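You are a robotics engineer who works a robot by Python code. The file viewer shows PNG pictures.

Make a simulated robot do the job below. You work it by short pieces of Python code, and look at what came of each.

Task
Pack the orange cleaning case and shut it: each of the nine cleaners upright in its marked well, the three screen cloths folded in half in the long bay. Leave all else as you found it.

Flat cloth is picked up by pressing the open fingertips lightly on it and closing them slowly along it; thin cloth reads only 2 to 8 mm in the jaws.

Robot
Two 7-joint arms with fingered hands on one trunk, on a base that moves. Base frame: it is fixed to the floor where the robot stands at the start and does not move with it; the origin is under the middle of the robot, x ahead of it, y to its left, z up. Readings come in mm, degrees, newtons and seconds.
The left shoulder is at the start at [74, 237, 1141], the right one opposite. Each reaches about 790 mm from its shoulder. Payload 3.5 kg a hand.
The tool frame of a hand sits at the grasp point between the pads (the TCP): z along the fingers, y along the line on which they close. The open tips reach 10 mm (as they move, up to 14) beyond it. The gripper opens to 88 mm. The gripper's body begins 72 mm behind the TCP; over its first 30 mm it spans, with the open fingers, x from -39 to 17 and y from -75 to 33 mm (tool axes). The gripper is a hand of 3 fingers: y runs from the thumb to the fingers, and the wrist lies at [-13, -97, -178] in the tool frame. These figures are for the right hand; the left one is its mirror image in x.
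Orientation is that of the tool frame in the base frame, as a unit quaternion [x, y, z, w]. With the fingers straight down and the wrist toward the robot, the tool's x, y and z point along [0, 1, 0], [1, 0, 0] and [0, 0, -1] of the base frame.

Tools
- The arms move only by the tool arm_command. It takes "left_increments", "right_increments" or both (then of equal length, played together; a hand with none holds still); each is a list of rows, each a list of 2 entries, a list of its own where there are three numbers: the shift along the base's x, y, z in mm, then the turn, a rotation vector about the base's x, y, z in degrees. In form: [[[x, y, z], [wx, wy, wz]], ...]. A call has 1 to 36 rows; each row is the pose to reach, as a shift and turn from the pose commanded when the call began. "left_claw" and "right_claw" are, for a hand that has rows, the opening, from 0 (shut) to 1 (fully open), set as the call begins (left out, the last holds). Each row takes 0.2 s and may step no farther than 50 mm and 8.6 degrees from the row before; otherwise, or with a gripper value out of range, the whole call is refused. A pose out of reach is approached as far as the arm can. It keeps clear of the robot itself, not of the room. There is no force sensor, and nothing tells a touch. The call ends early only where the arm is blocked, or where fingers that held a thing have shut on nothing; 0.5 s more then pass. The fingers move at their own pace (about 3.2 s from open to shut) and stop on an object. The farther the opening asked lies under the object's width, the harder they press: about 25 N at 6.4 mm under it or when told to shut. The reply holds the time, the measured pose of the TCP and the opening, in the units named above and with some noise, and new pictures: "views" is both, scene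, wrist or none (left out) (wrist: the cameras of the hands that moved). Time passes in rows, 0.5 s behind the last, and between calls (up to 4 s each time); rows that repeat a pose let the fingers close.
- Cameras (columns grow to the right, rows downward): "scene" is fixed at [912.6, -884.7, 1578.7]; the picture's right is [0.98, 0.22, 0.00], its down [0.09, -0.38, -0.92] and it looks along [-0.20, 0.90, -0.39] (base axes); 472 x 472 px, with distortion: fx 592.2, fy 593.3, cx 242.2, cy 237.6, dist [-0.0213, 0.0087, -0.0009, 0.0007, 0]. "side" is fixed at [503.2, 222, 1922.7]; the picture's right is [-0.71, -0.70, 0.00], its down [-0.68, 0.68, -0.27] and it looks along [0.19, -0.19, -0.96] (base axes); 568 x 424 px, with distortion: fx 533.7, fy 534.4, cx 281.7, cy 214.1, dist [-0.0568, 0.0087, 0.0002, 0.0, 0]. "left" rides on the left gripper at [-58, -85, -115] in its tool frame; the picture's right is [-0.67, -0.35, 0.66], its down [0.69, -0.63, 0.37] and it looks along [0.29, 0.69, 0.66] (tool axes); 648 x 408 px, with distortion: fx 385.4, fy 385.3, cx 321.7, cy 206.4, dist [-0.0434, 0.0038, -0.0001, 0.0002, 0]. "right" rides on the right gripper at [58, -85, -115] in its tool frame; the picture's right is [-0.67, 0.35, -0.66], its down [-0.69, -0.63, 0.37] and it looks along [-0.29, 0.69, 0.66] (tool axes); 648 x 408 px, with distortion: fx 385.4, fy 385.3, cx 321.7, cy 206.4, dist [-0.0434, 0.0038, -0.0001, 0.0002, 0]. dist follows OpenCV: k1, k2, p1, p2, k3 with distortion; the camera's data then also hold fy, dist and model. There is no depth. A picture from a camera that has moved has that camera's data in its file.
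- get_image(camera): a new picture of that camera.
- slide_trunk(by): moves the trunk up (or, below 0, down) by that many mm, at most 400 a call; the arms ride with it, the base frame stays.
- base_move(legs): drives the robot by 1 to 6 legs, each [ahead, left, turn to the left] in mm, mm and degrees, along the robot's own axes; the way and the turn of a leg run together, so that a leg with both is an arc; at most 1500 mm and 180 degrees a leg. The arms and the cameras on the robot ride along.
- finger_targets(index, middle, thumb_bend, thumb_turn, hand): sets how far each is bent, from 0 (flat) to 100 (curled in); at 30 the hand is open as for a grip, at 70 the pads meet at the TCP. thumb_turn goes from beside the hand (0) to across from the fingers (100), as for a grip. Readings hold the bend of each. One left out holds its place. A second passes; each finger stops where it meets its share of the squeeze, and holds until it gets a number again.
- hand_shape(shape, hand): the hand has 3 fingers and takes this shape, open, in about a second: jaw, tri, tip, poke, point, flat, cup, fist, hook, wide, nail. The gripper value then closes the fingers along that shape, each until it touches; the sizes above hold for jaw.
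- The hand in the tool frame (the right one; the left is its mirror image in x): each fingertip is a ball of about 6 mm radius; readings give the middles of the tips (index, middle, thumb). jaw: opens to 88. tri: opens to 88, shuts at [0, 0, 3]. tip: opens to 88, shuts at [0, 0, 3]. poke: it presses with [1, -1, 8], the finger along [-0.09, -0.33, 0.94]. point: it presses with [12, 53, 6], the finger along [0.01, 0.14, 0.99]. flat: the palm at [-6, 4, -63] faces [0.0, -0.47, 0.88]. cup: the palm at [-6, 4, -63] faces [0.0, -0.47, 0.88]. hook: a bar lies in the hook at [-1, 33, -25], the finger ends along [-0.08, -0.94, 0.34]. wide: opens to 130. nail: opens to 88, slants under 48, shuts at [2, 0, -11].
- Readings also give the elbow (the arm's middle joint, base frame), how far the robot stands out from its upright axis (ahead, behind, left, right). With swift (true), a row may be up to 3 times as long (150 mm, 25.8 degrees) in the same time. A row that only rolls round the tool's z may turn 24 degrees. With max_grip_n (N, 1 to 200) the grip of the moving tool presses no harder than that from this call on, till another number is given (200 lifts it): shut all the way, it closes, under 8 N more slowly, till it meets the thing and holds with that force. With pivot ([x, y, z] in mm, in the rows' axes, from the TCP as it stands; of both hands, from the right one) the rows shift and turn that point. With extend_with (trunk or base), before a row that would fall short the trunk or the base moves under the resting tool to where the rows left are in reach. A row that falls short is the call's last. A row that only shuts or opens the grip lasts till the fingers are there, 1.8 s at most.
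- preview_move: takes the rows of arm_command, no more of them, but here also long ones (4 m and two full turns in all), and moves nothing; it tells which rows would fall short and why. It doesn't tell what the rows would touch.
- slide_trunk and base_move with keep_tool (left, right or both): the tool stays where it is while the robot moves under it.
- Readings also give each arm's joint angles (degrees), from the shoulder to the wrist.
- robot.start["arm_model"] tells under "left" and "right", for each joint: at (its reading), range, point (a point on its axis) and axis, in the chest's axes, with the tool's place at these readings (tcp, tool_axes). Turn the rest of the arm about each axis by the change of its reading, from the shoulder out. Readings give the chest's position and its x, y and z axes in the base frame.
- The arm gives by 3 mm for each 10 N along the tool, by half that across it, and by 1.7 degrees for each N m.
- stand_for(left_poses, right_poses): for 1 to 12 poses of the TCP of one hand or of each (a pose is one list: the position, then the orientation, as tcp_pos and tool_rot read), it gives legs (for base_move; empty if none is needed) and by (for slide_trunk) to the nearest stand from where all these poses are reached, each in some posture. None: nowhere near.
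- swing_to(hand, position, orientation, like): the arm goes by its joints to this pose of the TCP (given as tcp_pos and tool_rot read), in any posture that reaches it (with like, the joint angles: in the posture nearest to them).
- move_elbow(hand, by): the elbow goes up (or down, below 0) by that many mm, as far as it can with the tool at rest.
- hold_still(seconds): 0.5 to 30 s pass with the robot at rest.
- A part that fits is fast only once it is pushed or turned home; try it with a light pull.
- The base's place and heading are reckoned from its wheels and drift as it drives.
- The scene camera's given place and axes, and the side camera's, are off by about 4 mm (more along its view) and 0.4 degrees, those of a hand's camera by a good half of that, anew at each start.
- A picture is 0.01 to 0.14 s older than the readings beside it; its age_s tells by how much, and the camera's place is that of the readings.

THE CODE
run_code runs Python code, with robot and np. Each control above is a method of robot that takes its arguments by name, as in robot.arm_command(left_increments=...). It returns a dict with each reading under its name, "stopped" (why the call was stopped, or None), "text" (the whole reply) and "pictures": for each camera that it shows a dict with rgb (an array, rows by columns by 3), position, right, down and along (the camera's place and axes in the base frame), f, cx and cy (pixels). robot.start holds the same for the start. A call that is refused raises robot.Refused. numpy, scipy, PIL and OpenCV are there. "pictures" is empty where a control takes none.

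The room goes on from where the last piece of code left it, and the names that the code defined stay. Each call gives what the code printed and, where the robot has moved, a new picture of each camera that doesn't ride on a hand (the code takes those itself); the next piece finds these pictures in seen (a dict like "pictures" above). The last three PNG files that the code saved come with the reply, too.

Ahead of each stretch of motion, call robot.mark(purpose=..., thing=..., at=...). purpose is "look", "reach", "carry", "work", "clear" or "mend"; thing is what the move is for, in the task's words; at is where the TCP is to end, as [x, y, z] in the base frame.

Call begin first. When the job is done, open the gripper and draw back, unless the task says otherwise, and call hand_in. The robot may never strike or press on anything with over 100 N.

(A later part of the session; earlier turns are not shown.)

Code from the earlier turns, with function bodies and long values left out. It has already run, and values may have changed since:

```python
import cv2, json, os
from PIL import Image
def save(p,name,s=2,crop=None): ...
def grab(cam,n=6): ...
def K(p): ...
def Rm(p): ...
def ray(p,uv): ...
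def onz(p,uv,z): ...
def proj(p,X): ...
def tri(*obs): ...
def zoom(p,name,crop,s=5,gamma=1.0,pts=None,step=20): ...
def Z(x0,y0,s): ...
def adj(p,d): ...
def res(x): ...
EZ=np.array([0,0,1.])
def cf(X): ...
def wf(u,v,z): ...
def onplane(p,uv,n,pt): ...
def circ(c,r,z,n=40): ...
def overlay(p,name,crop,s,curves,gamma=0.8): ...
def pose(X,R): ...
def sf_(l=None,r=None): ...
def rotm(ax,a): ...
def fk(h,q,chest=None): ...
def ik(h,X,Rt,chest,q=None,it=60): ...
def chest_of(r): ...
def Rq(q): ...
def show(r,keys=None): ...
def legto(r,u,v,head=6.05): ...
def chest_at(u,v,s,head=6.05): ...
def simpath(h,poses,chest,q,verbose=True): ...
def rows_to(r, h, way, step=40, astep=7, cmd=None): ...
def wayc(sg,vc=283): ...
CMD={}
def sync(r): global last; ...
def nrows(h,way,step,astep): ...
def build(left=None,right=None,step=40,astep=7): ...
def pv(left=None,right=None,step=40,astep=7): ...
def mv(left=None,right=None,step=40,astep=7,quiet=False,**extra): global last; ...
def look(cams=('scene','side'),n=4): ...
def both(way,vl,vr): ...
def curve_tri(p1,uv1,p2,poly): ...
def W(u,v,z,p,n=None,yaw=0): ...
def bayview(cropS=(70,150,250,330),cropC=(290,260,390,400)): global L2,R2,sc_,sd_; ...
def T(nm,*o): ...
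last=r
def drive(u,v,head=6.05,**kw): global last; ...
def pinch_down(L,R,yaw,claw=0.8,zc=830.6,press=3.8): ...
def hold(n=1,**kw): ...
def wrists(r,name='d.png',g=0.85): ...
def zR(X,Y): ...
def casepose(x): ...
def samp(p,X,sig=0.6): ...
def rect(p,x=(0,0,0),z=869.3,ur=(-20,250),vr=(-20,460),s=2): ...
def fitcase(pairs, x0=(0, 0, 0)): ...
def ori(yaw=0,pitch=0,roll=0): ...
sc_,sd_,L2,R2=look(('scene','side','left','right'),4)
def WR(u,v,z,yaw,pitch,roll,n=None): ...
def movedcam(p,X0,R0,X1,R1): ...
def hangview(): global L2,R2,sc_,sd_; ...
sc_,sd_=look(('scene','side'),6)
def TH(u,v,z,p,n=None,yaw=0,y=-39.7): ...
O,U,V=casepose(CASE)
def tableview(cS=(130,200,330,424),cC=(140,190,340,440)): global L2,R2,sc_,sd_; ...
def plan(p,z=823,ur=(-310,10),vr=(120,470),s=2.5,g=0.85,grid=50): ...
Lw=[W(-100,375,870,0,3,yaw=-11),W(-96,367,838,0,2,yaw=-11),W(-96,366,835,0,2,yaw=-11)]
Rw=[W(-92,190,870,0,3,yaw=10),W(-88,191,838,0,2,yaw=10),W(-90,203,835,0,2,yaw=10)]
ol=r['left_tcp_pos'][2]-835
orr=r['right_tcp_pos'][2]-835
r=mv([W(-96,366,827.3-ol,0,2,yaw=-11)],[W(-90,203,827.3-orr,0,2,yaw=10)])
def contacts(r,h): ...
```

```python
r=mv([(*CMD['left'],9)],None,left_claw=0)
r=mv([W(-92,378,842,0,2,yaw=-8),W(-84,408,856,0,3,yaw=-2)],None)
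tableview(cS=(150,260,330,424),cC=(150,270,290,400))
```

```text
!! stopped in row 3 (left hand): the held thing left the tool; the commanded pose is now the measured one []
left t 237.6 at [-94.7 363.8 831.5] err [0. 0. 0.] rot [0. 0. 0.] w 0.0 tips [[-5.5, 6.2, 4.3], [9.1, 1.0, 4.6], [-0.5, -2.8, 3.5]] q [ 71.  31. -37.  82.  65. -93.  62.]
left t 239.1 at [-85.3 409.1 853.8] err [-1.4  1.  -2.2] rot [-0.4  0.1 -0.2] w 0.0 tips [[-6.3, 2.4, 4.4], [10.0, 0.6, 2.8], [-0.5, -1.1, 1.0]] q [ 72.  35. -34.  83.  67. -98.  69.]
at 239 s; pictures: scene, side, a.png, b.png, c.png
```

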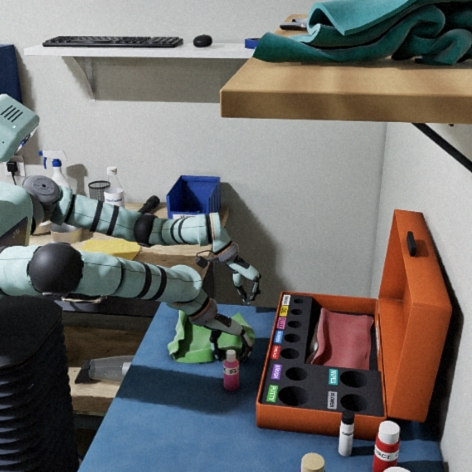

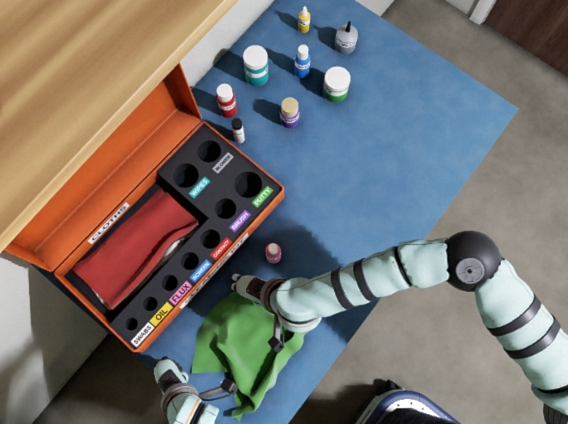

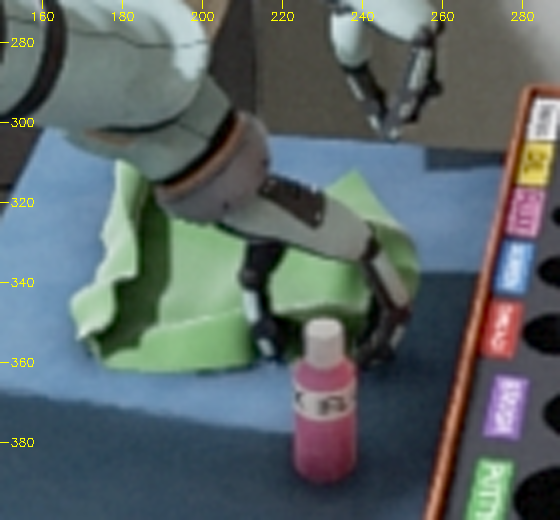

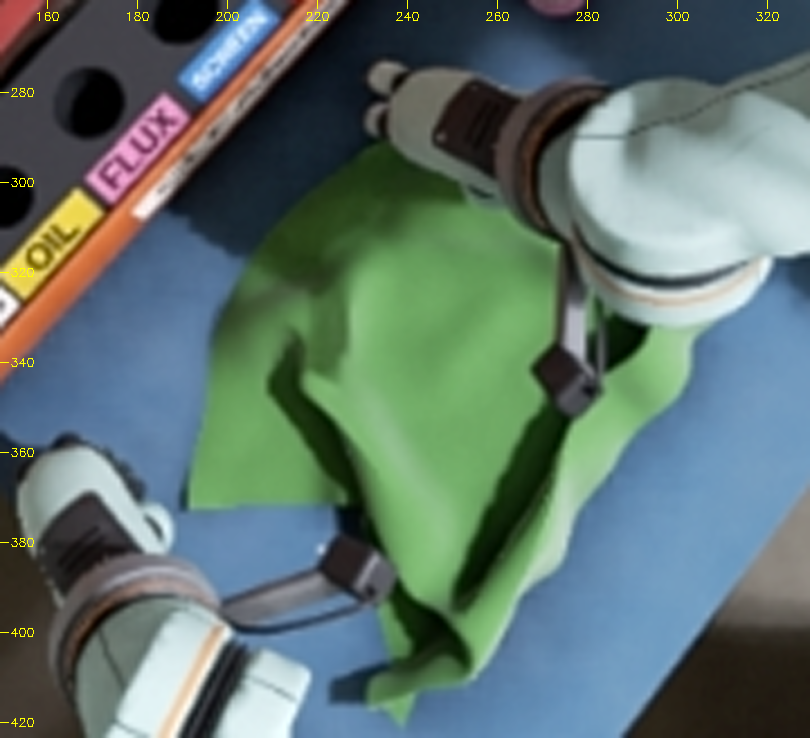

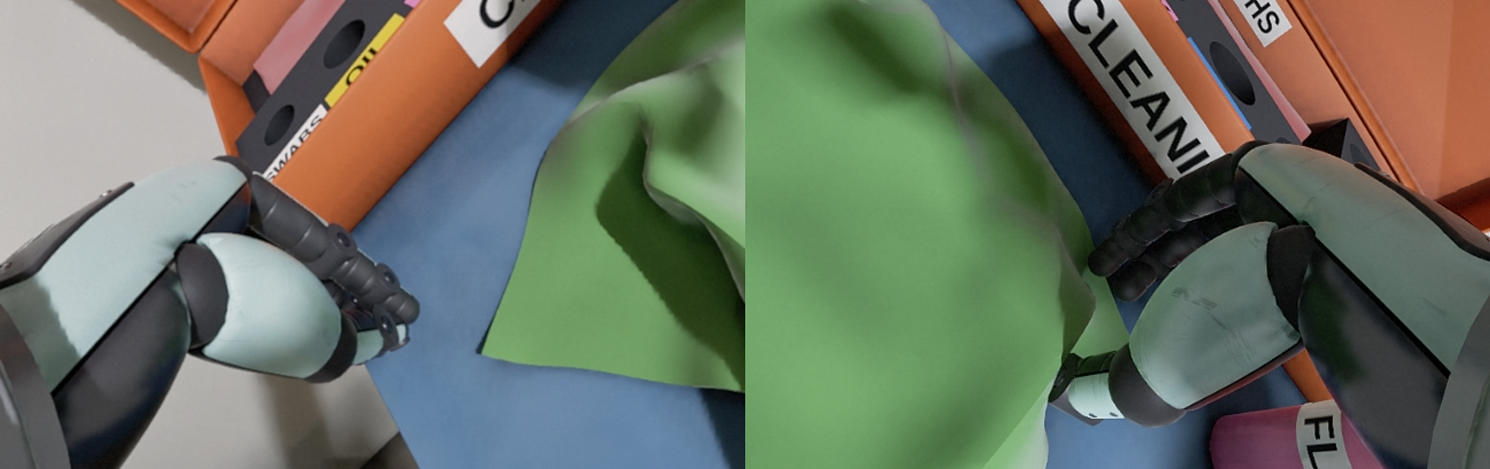

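```python
robot.mark(purpose='mend',thing='green screen cloth: reach the ends of its raised near edge',at=[float(x) for x in wf(-235,185,905)])
Lw=[W(-110,409,885,0,2),W(-250,400,915,0,4)];Rw=[W(-90,190,850,0,2,yaw=8),W(-140,185,900,0,2,yaw=4),W(-245,182,915,0,3)]
pv(Lw,Rw)
r=mv(Lw,Rw,left_claw=0.5,right_claw=0.5)
tableview(cS=(150,260,350,424),cC=(130,270,290,400));save(np.concatenate([plan(L2,z=835,s=2),plan(R2,z=835,s=2)],1),'b.png',1)
```

```text
every row is in reach
left t 241.1 at [-250.7  401.3  912.3] err [-0.7  1.3 -2.7] rot [-0.3 -0.2  0.2] w 44.1 tips [[-6.1, 28.3, 4.4], [10.1, 27.9, 4.2], [-1.0, -29.2, 1.8]] q [  69.   50.  -37.  126.   94. -130.  114.]
right t 241.1 at [-245.3  181.8  914.6] err [-0.2 -0.2 -0.4] rot [-0.1 -0.2 -0.1] w 44.1 tips [[4.6, 28.4, 3.5], [-9.5, 28.1, 3.4], [-0.3, -29.0, 2.2]] q [ 133.   56. -112.  124. -134.   74.  -95.]
at 241 s; pictures: scene, side, a.png, c.png, b.png
```

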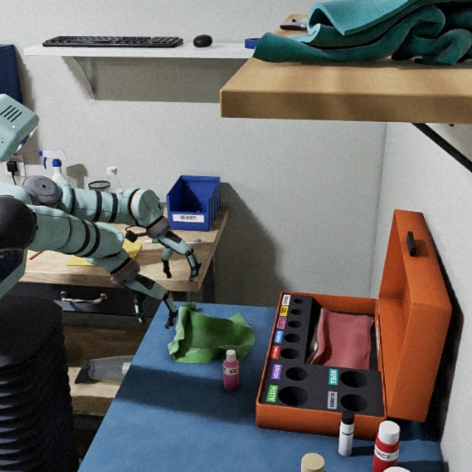

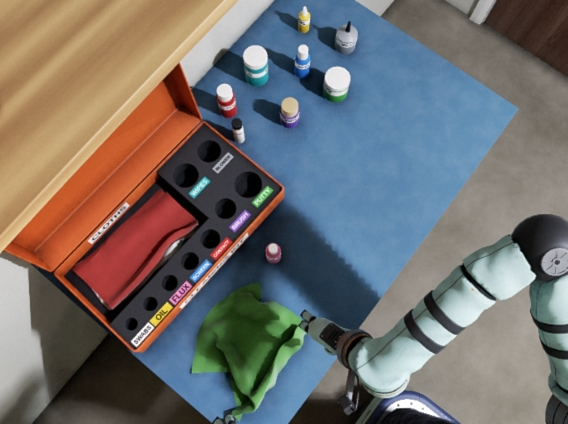

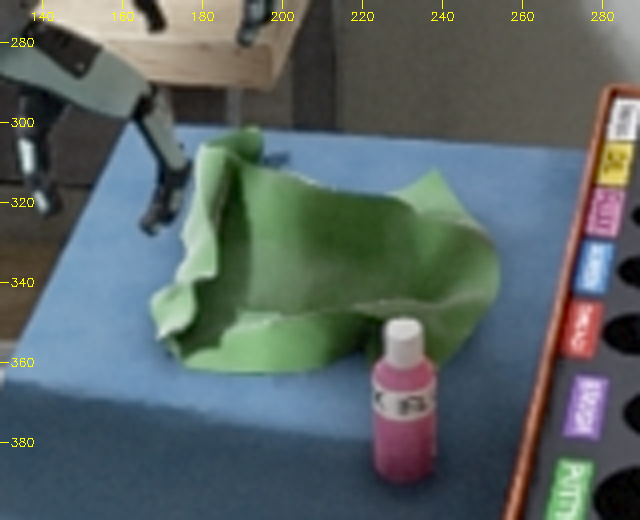

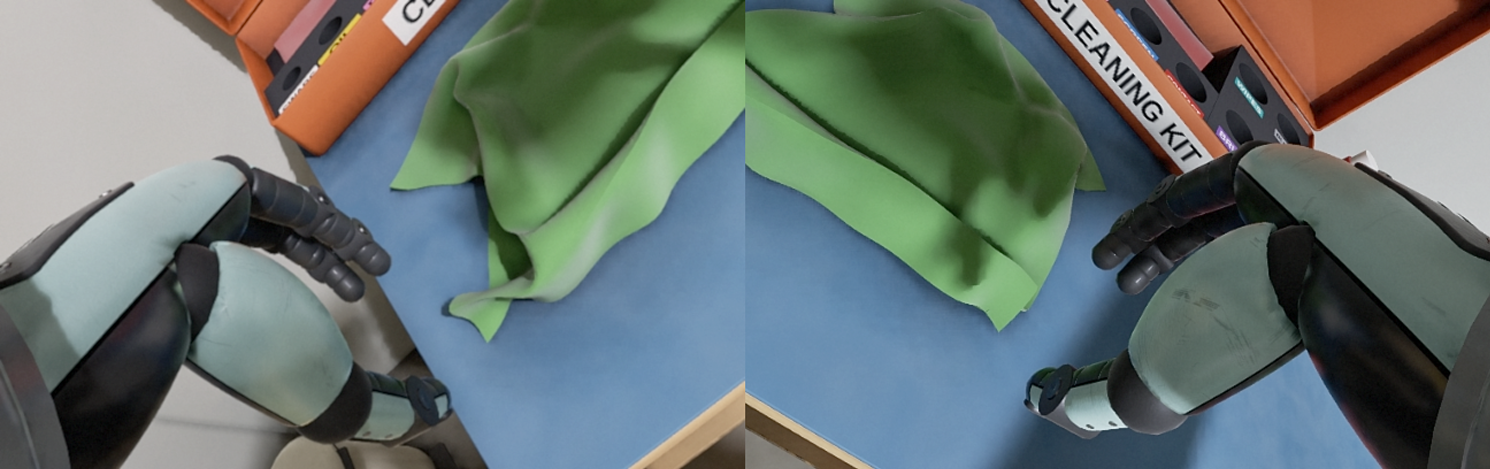

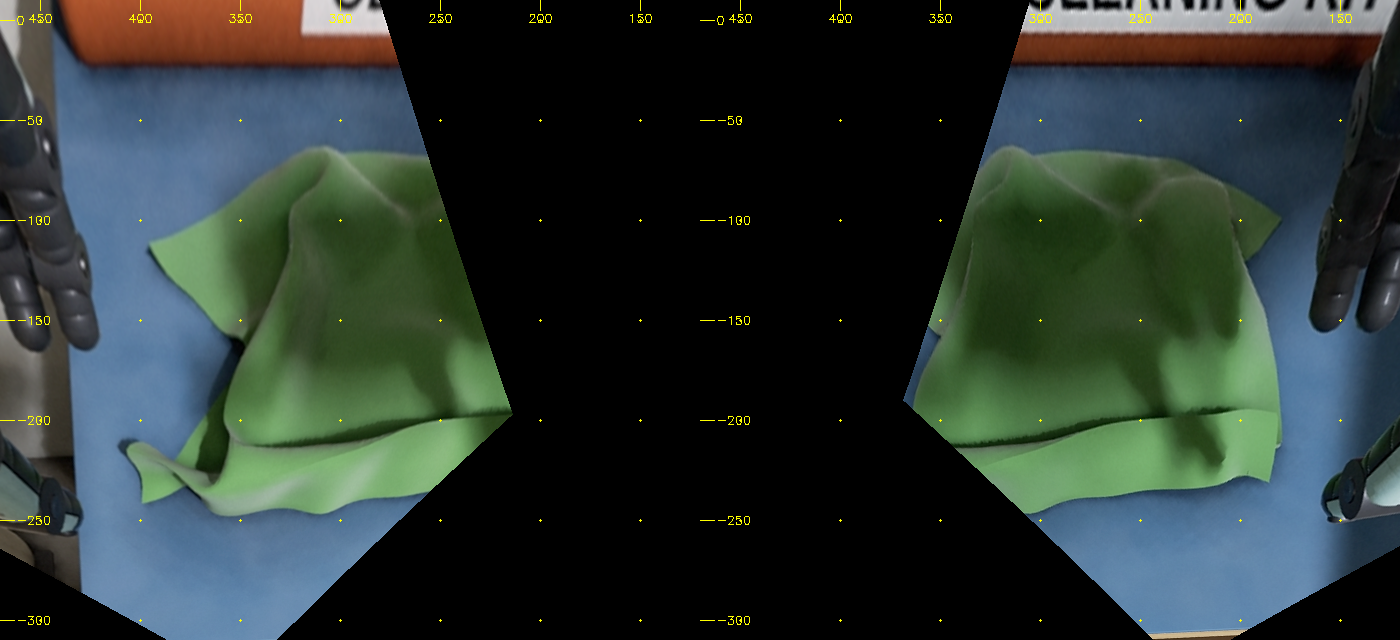

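```python
zoom(L2,'a.png',(370,170,520,310),6,0.9,step=10);zoom(R2,'b.png',(130,170,290,310),6,0.9,step=10)
im1=Image.open('a.png');zoom(sd_,'c.png',(215,300,320,424),7,0.9,step=10)
```

```text
at 241 s; pictures: a.png, b.png, c.png
```

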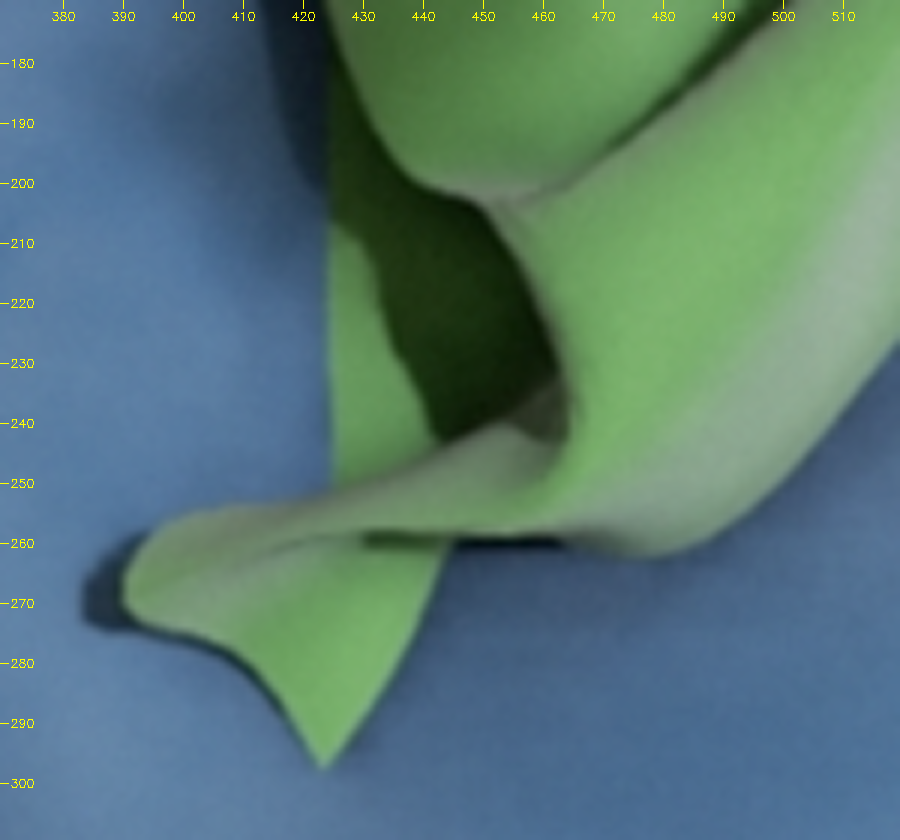

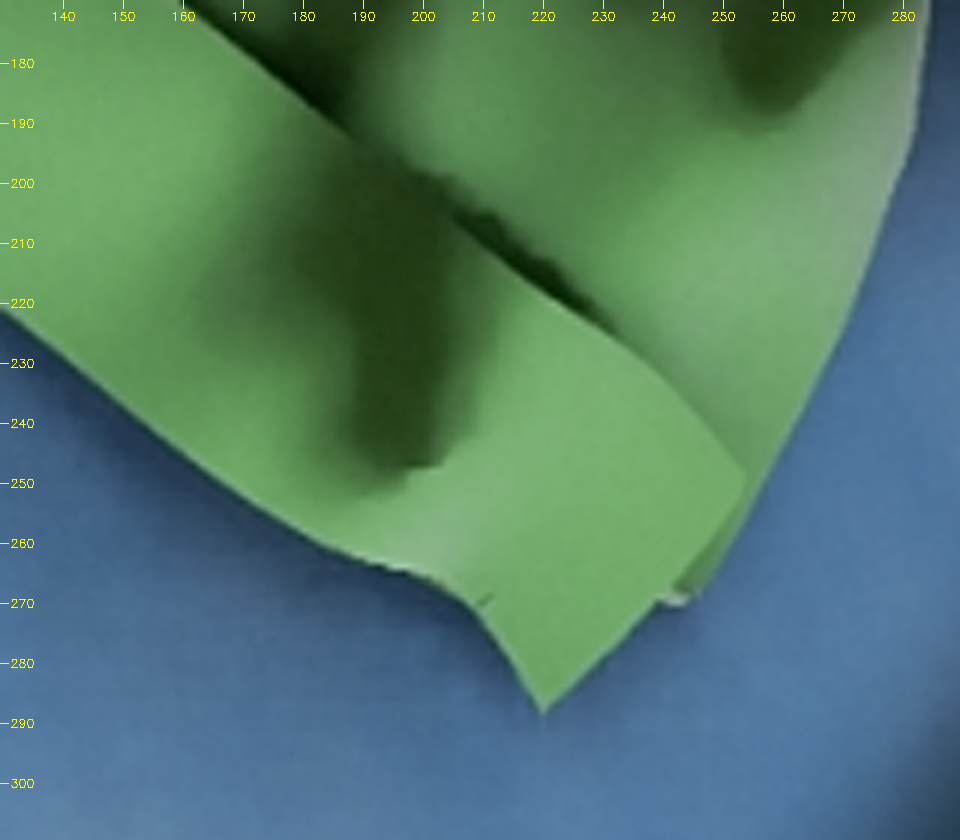

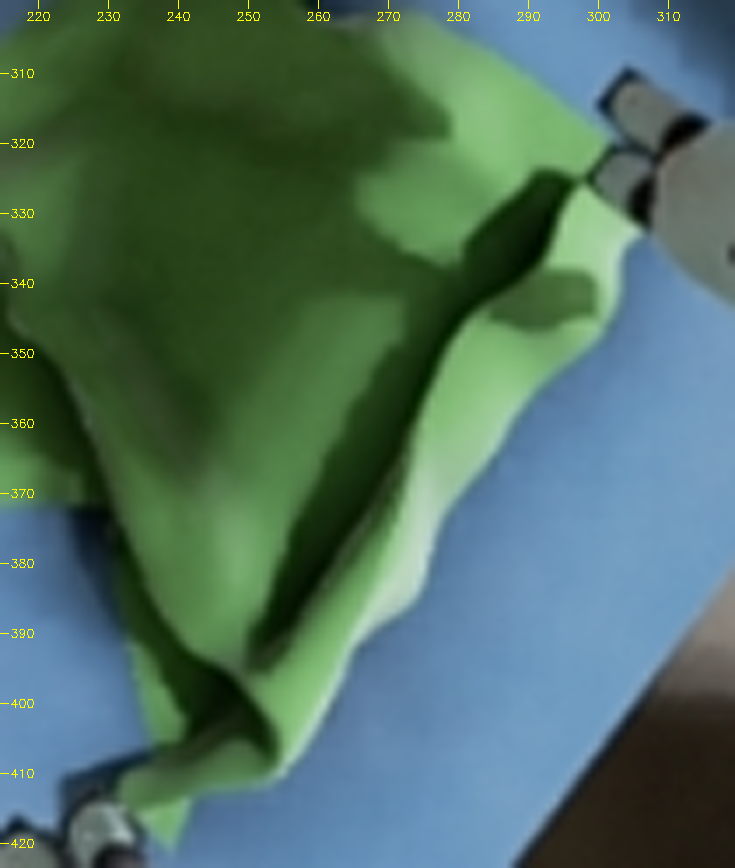

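```python
T('L corner',(L2,(423.5,297.5)),(sd_,(239,421)))
T('L crest end',(L2,(390,268)),(sd_,(231,412)))
T('L crest mid',(L2,(420,253)),(sd_,(240,409)))
T('L bend',(L2,(478,262)),(sd_,(255,410)))
T('L bend crest',(L2,(464,240)),(sd_,(253,404)))
T('R corner',(R2,(220,288)),(sd_,(310,329)))
T('R crest end',(R2,(254,248)),(sd_,(300,321)))
T('R corner sc',(R2,(220,288)),(sc_,(170,354)))
T('R crest sc',(R2,(254,248)),(sc_,(176,352)))
for uv in [(185,260),(160,245),(130,221)]: print('R edge',curve_tri(R2,uv,sd_,[(304,336),(302,346),(292,355),(285,365),(278,373)]))
for uv in [(240,232),(220,218),(190,193),(160,170)]: print('R crest',curve_tri(R2,uv,sd_,[(299,323),(294,332),(289,338),(281,345),(275,357)]))
zoom(sc_,'a.png',(160,295,230,370),12,0.7,step=10)
```

```text
L corner [-235.4  402.4  822.8] [0.1, 0.1]
L crest end [-213.6  402.1  836.8] [3.7, 3.7]
L crest mid [-222.1  383.8  840.2] [1.2, 1.2]
L bend [-244.8  365.   833.9] [0.5, 0.5]
L bend crest [-234.5  360.4  841.7] [1.3, 1.3]
R corner [-224.   179.5  820.2] [2.4, 2.4]
R crest end [-199.   181.7  838.9] [1.8, 1.8]
R corner sc [-223.3  186.   829.1] [4.5, 4.5]
R crest sc [-202.5  183.6  841.9] [1.8, 1.8]
R edge (0.0, array([-232.5,  211. ,  837.2]))
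R edge (0.2, array([-232.8,  225.7,  832.4]))
R edge (0.2, array([-231.3,  244.6,  828.2]))
R crest (0.4, array([-203.3,  197.8,  847.9]))
R crest (0.3, array([-204.9,  211.8,  847.2]))
R crest (0.2, array([-203. ,  232.9,  842.9]))
R crest (0.5, array([-205.2,  253.3,  843. ]))
at 241 s; pictures: a.png
```

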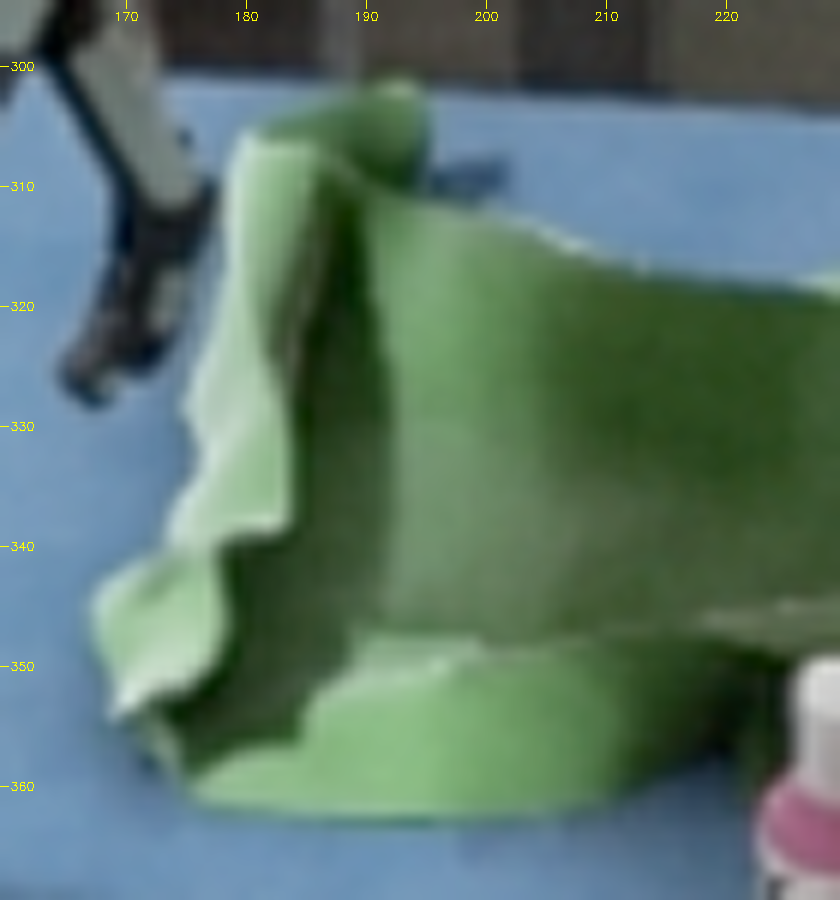

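```python
sync(last)
robot.mark(purpose='mend',thing='green screen cloth: pinch its near corners',at=[float(x) for x in wf(-209,196,835)])
Lw=[W(-224,390,865,0,3,yaw=-12),W(-222,388,832.5,0,2,yaw=-14)];Rw=[W(-211,195,865,0,3),W(-209,197,835,0,2)]
r=mv(Lw,Rw,left_claw=0.42,right_claw=0.42)
r=hold(8,left_claw=0,right_claw=0)
r=mv([W(-215,398,885,2,3,yaw=-6)],[W(-208,190,885,2,3)])
tableview(cS=(150,260,350,424),cC=(130,250,290,400))
```

```text
left t 242.6 at [-222.8  387.8  833.2] err [-0.8 -0.3  0.7] rot [ 0.4 -0.1 -0.2] w 34.7 tips [[-5.2, 23.8, 4.2], [9.6, 24.9, 4.5], [-0.6, -24.4, 2.8]] q [  56.   41.  -33.  117.   72. -110.   78.]
right t 242.6 at [-209.6  197.6  834.2] err [-0.6  0.6 -0.8] rot [ 0.2  0.3 -0.1] w 37.1 tips [[4.9, 23.8, 3.0], [-8.5, 23.7, 3.1], [0.4, -25.4, 1.4]] q [ 121.   47. -114.  114. -142.   69.  -89.]
left t 247.0 at [-222.7  388.   833.4] err [-0.7 -0.1  0.9] rot [ 0.3 -0.  -0.1] w 0.0 tips [[-5.8, 0.3, 2.9], [8.8, 1.1, 3.8], [0.0, -9.7, 2.1]] q [  56.   41.  -33.  117.   72. -110.   78.]
right t 247.0 at [-209.7  198.   834.8] err [-0.7  1.  -0.2] rot [ 0.2  0.3 -0.1] w 0.0 tips [[6.0, 2.7, 2.9], [-10.3, -1.9, 3.8], [0.6, -5.8, 2.8]] q [ 122.   47. -114.  114. -142.   69.  -89.]
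left t 248.0 at [-215.7  397.7  885.9] err [-0.7 -0.3  0.9] rot [ 0.2  0.4 -0.4] w 0.0 tips [[-5.8, 0.3, 2.9], [8.8, 1.1, 3.8], [0.0, -9.7, 2.1]] q [  62.   43.  -32.  119.   80. -121.   92.]
right t 248.0 at [-209.2  190.6  884.7] err [-1.2  0.5 -0.3] rot [0.1 0.7 0. ] w 0.0 tips [[6.0, 2.7, 2.9], [-10.3, -1.9, 3.8], [0.6, -5.8, 2.8]] q [ 128.   52. -112.  116. -137.   71.  -94.]
at 248 s; pictures: scene, side, a.png, b.png, c.png
```

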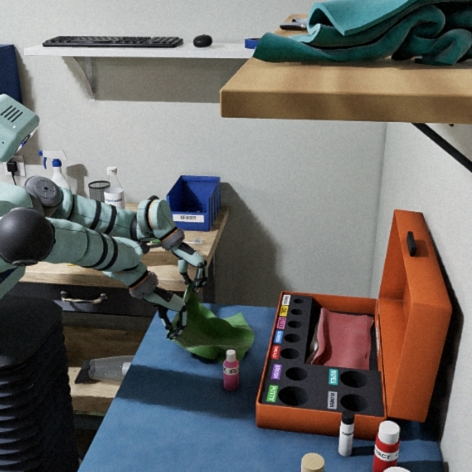

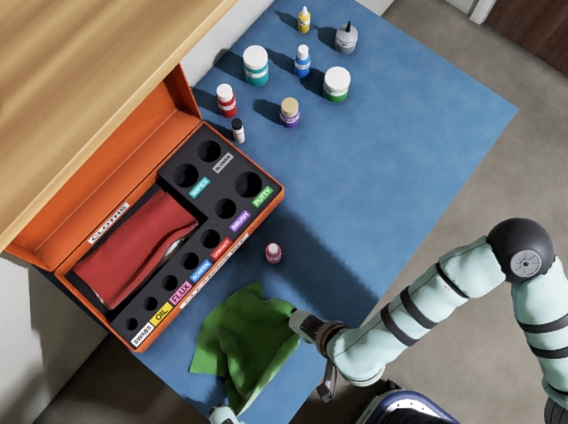

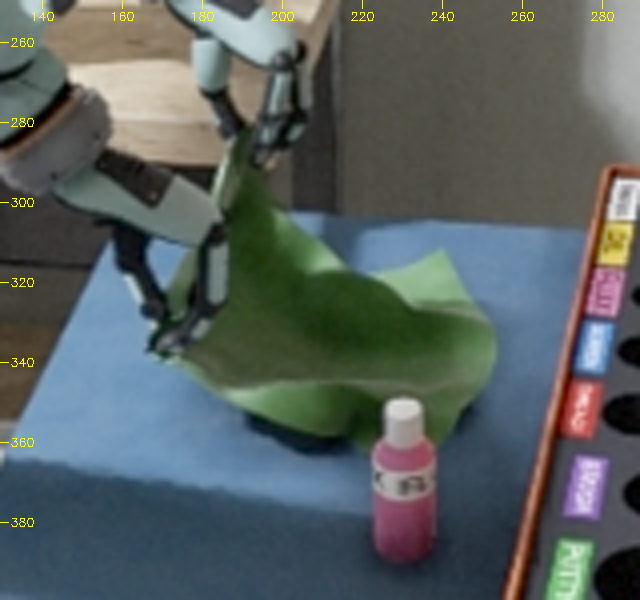

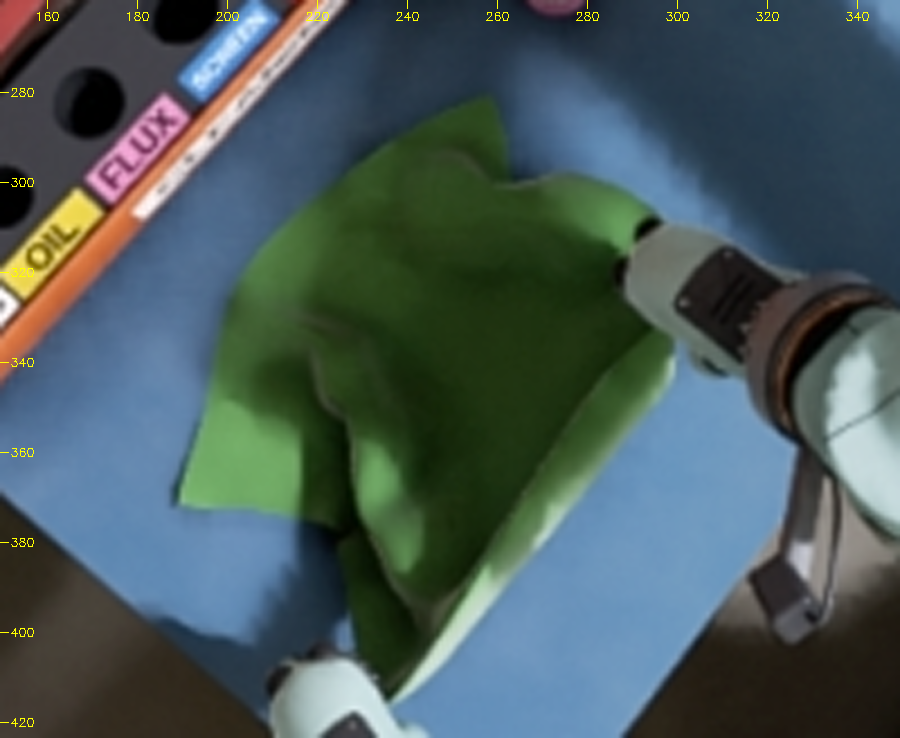

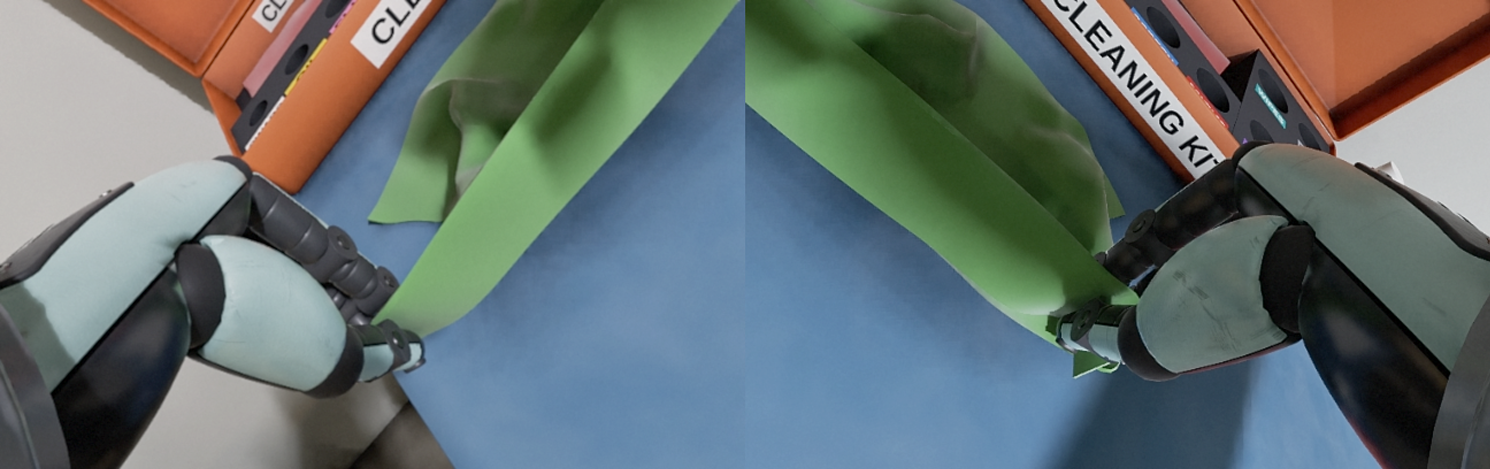

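```python
robot.mark(purpose='mend',thing='green screen cloth: hang it out flat',at=[float(x) for x in wf(-55,186,1055)])
r=mv([W(-165,399,965,6,3,yaw=-2),W(-85,400,1040,12,3),W(-55,400,1058,14,3)],[W(-163,187,965,6,3),W(-85,186,1040,12,3),W(-55,186,1058,14,3)])
tableview(cS=(130,240,330,424),cC=(170,200,300,400))
```

```text
left t 250.7 at [ -55.5  399.4 1058.6] err [-0.5 -0.6  0.6] rot [ 0.3  0.1 -0.1] w 0.0 tips [[-5.8, 0.3, 2.9], [8.8, 1.1, 3.8], [0.6, -10.2, 3.2]] q [  90.   35.  -28.   80.   69. -109.   72.]
right t 250.7 at [ -54.9  186.1 1057. ] err [ 0.1  0.1 -1. ] rot [-0.1  0.4  0.1] w 0.0 tips [[6.0, 2.7, 2.9], [-10.3, -1.9, 3.8], [0.6, -5.8, 2.8]] q [ 134.   49. -107.   81. -120.   65. -126.]
at 252 s; pictures: scene, side, a.png, b.png, c.png
```

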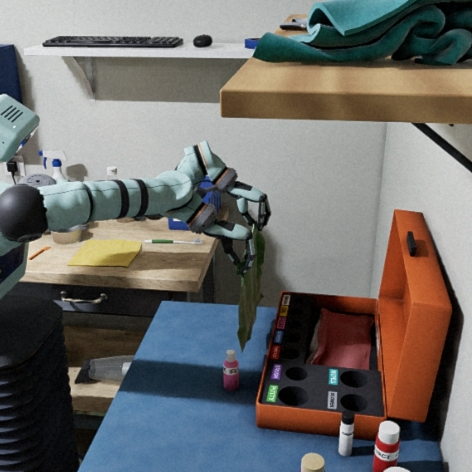

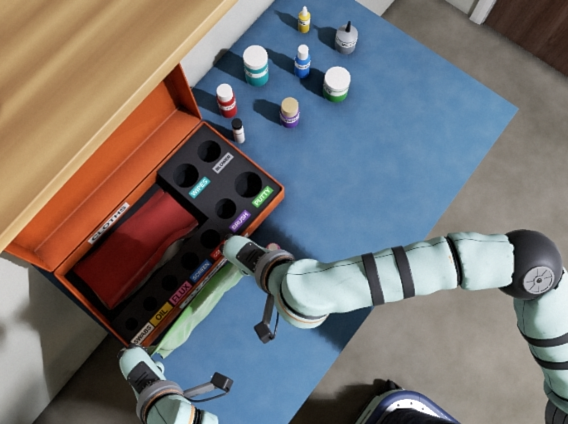

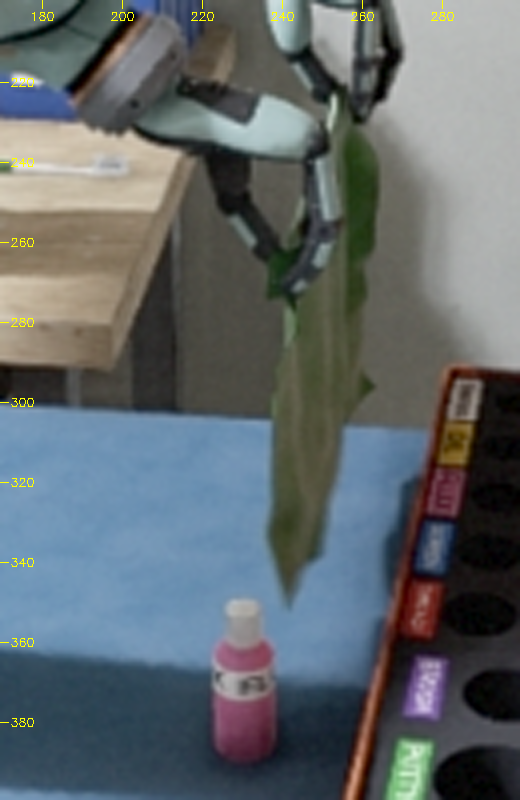

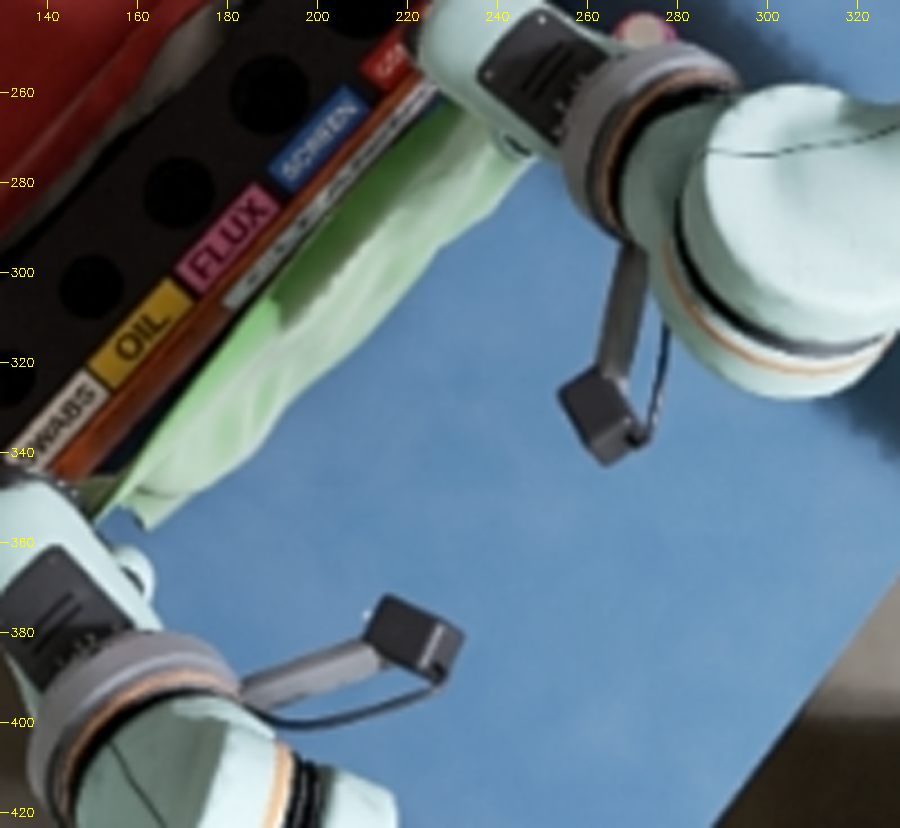

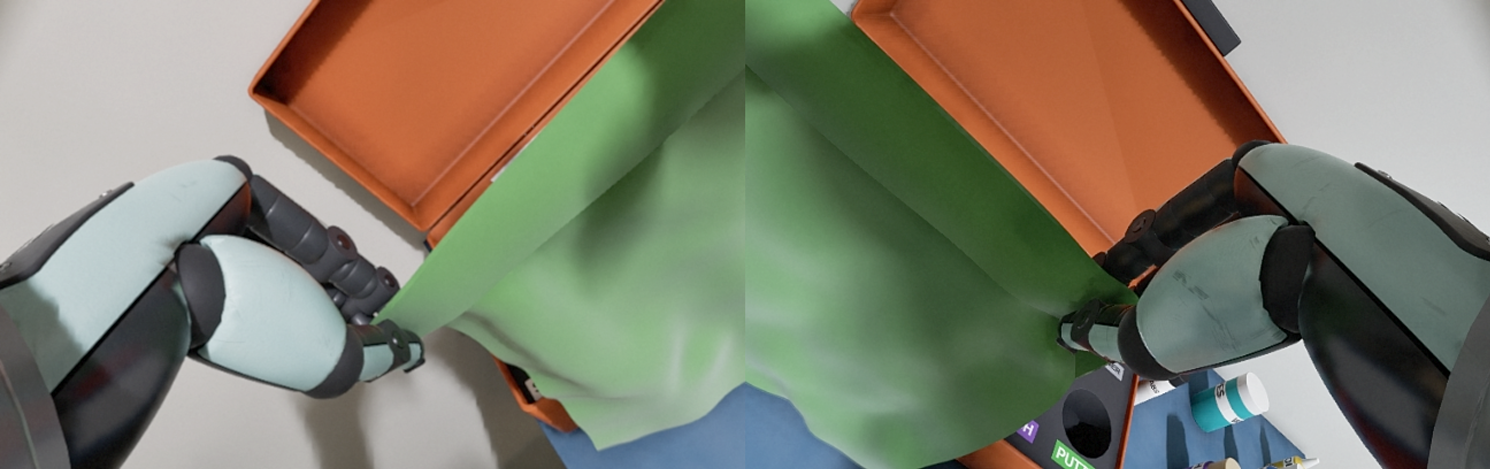

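```python
tableview(cS=(130,240,330,424),cC=(170,200,300,400))
```

```text
at 253 s; pictures: a.png, b.png, c.png
```

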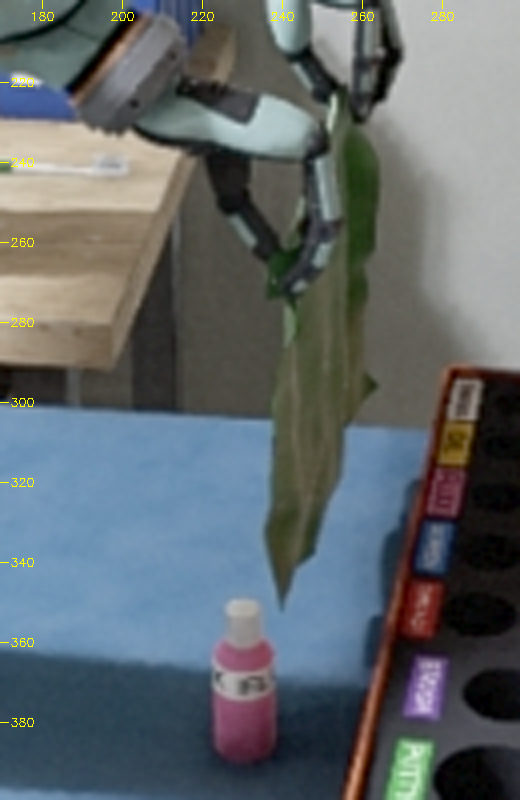

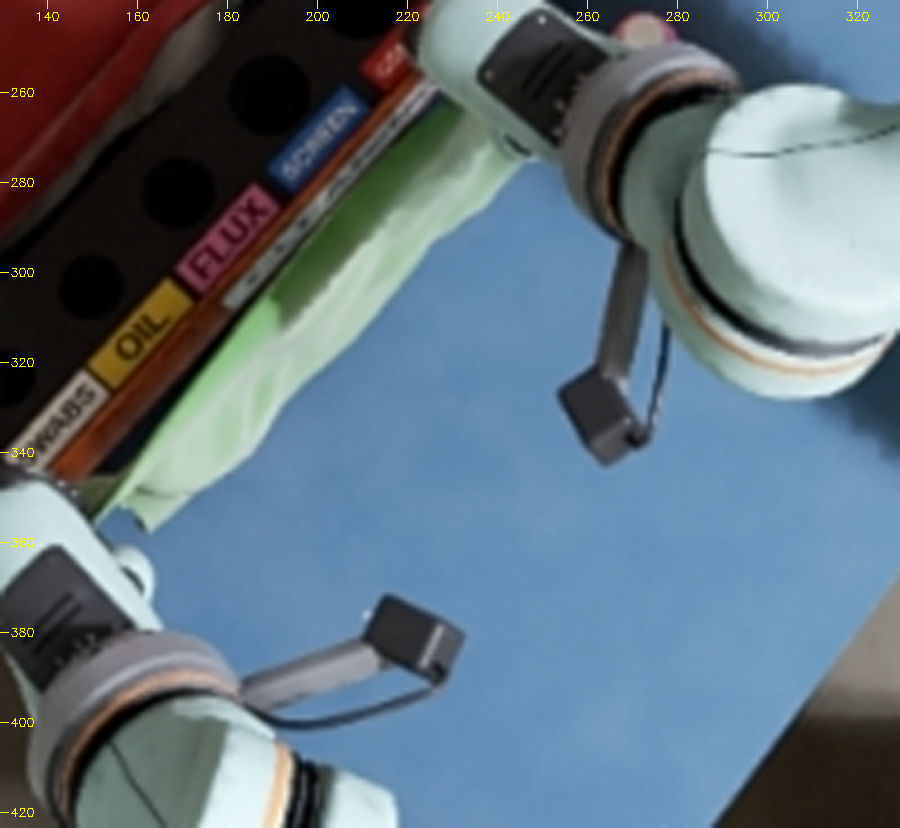

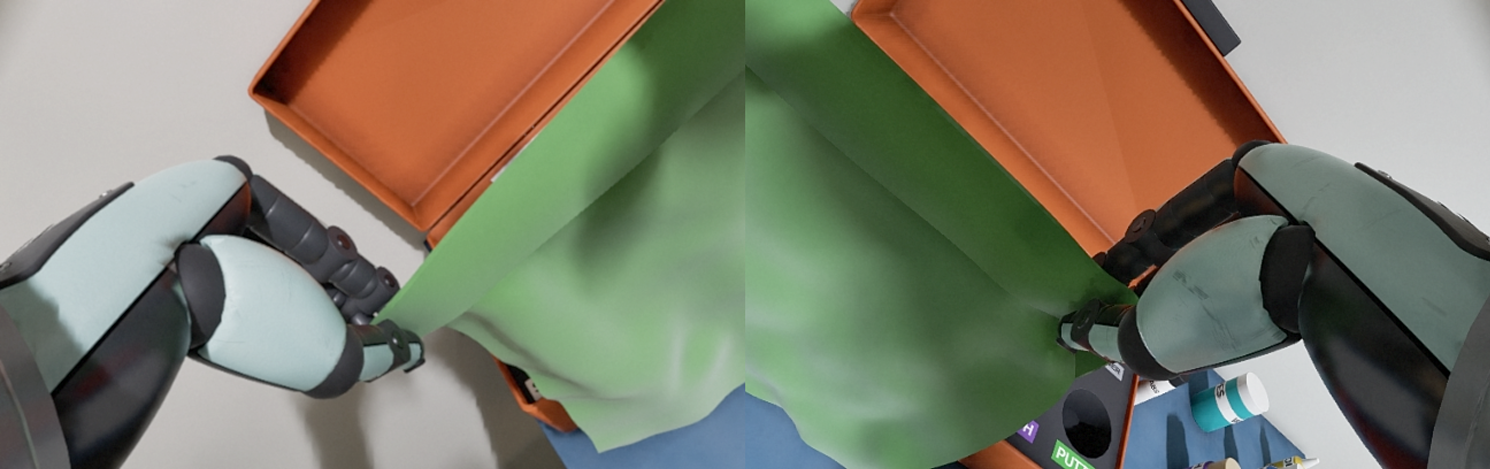

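```python
robot.mark(purpose='mend',thing='green screen cloth: spread it on the table',at=[float(x) for x in wf(-150,186,955)])
way=[(-30,1040,14,3),(-34,1025,14,2),(-62,1005,12,3),(-105,985,10,3),(-150,955,8,3)]
r=mv([W(w[0],400,w[1],w[2],w[3]) for w in way],[W(w[0],186,w[1],w[2],w[3]) for w in way])
tableview(cS=(150,260,350,424),cC=(150,230,290,400));save(np.concatenate([plan(sd_,s=2),plan(sc_,s=2,g=.7)],1),'b.png',1)
```

```text
left t 256.3 at [-151.3  400.   954.8] err [-1.3 -0.1 -0.2] rot [ 0.1 -0.1 -0.1] w 0.0 tips [[-5.8, 0.3, 2.9], [8.8, 1.1, 3.8], [0.6, -10.2, 3.2]] q [  72.   40.  -29.  107.   77. -122.   91.]
right t 256.3 at [-150.   186.6  954.4] err [-0.1  0.6 -0.6] rot [0.2 0.2 0.1] w 0.0 tips [[6.0, 2.7, 2.9], [-10.3, -1.9, 3.8], [0.6, -5.8, 2.8]] q [ 133.   53. -112.  107. -132.   68. -103.]
at 256 s; pictures: scene, side, a.png, c.png, b.png
```

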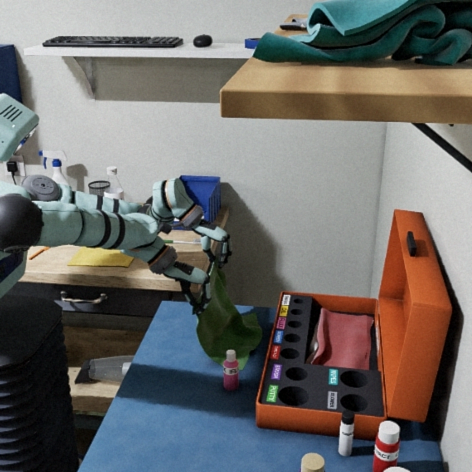

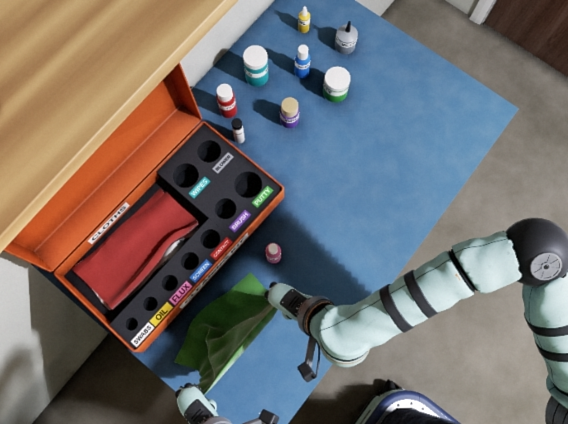

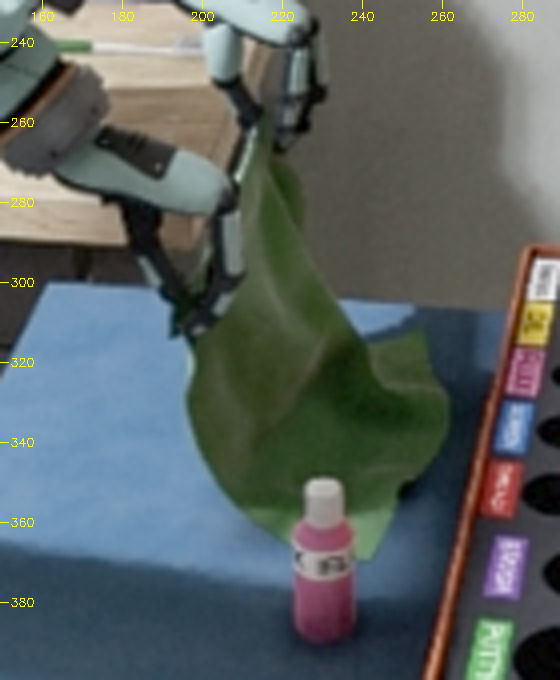

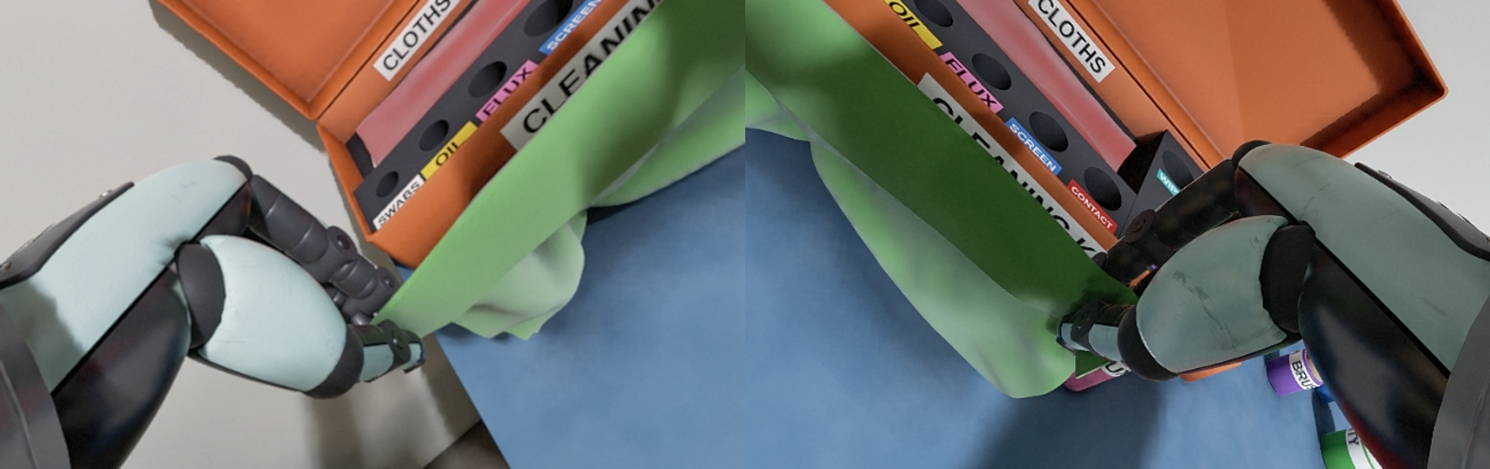

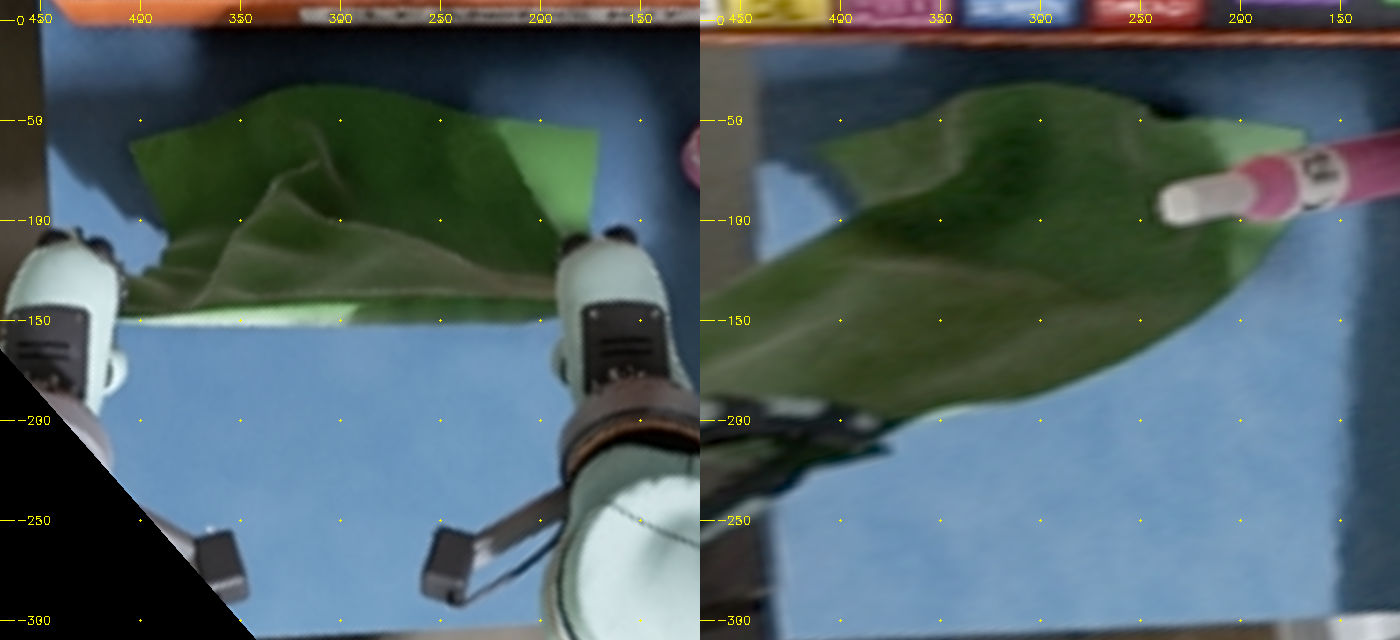

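```python
way=[(-160,930,6,2),(-205,882,3,3),(-248,848,0,3),(-240,834,0,2)]
Lw=[W(w[0],401,w[1],w[2],w[3]) for w in way];Rw=[W(w[0],186,w[1],w[2],w[3]) for w in way]
pv(Lw,Rw)
r=mv(Lw,Rw)
tableview(cS=(150,260,350,424),cC=(130,260,290,400));save(np.concatenate([plan(sd_,s=2),plan(sc_,s=2,g=.7)],1),'b.png',1)
```

```text
every row is in reach
left t 259.6 at [-240.8  400.8  834.5] err [-0.8 -0.3  0.5] rot [ 0.4  0.1 -0.1] w 0.0 tips [[-5.8, 0.3, 2.9], [8.8, 1.1, 3.8], [0.6, -10.2, 3.2]] q [  56.   42.  -35.  122.   74. -124.  101.]
right t 259.6 at [-240.4  186.7  833.7] err [-0.4  0.6 -0.3] rot [0.1 0.2 0.2] w 0.0 tips [[6.0, 2.7, 2.9], [-10.3, -1.9, 3.8], [0.6, -5.8, 2.8]] q [ 123.   50. -115.  121. -146.   72.  -85.]
at 260 s; pictures: scene, side, a.png, c.png, b.png
```

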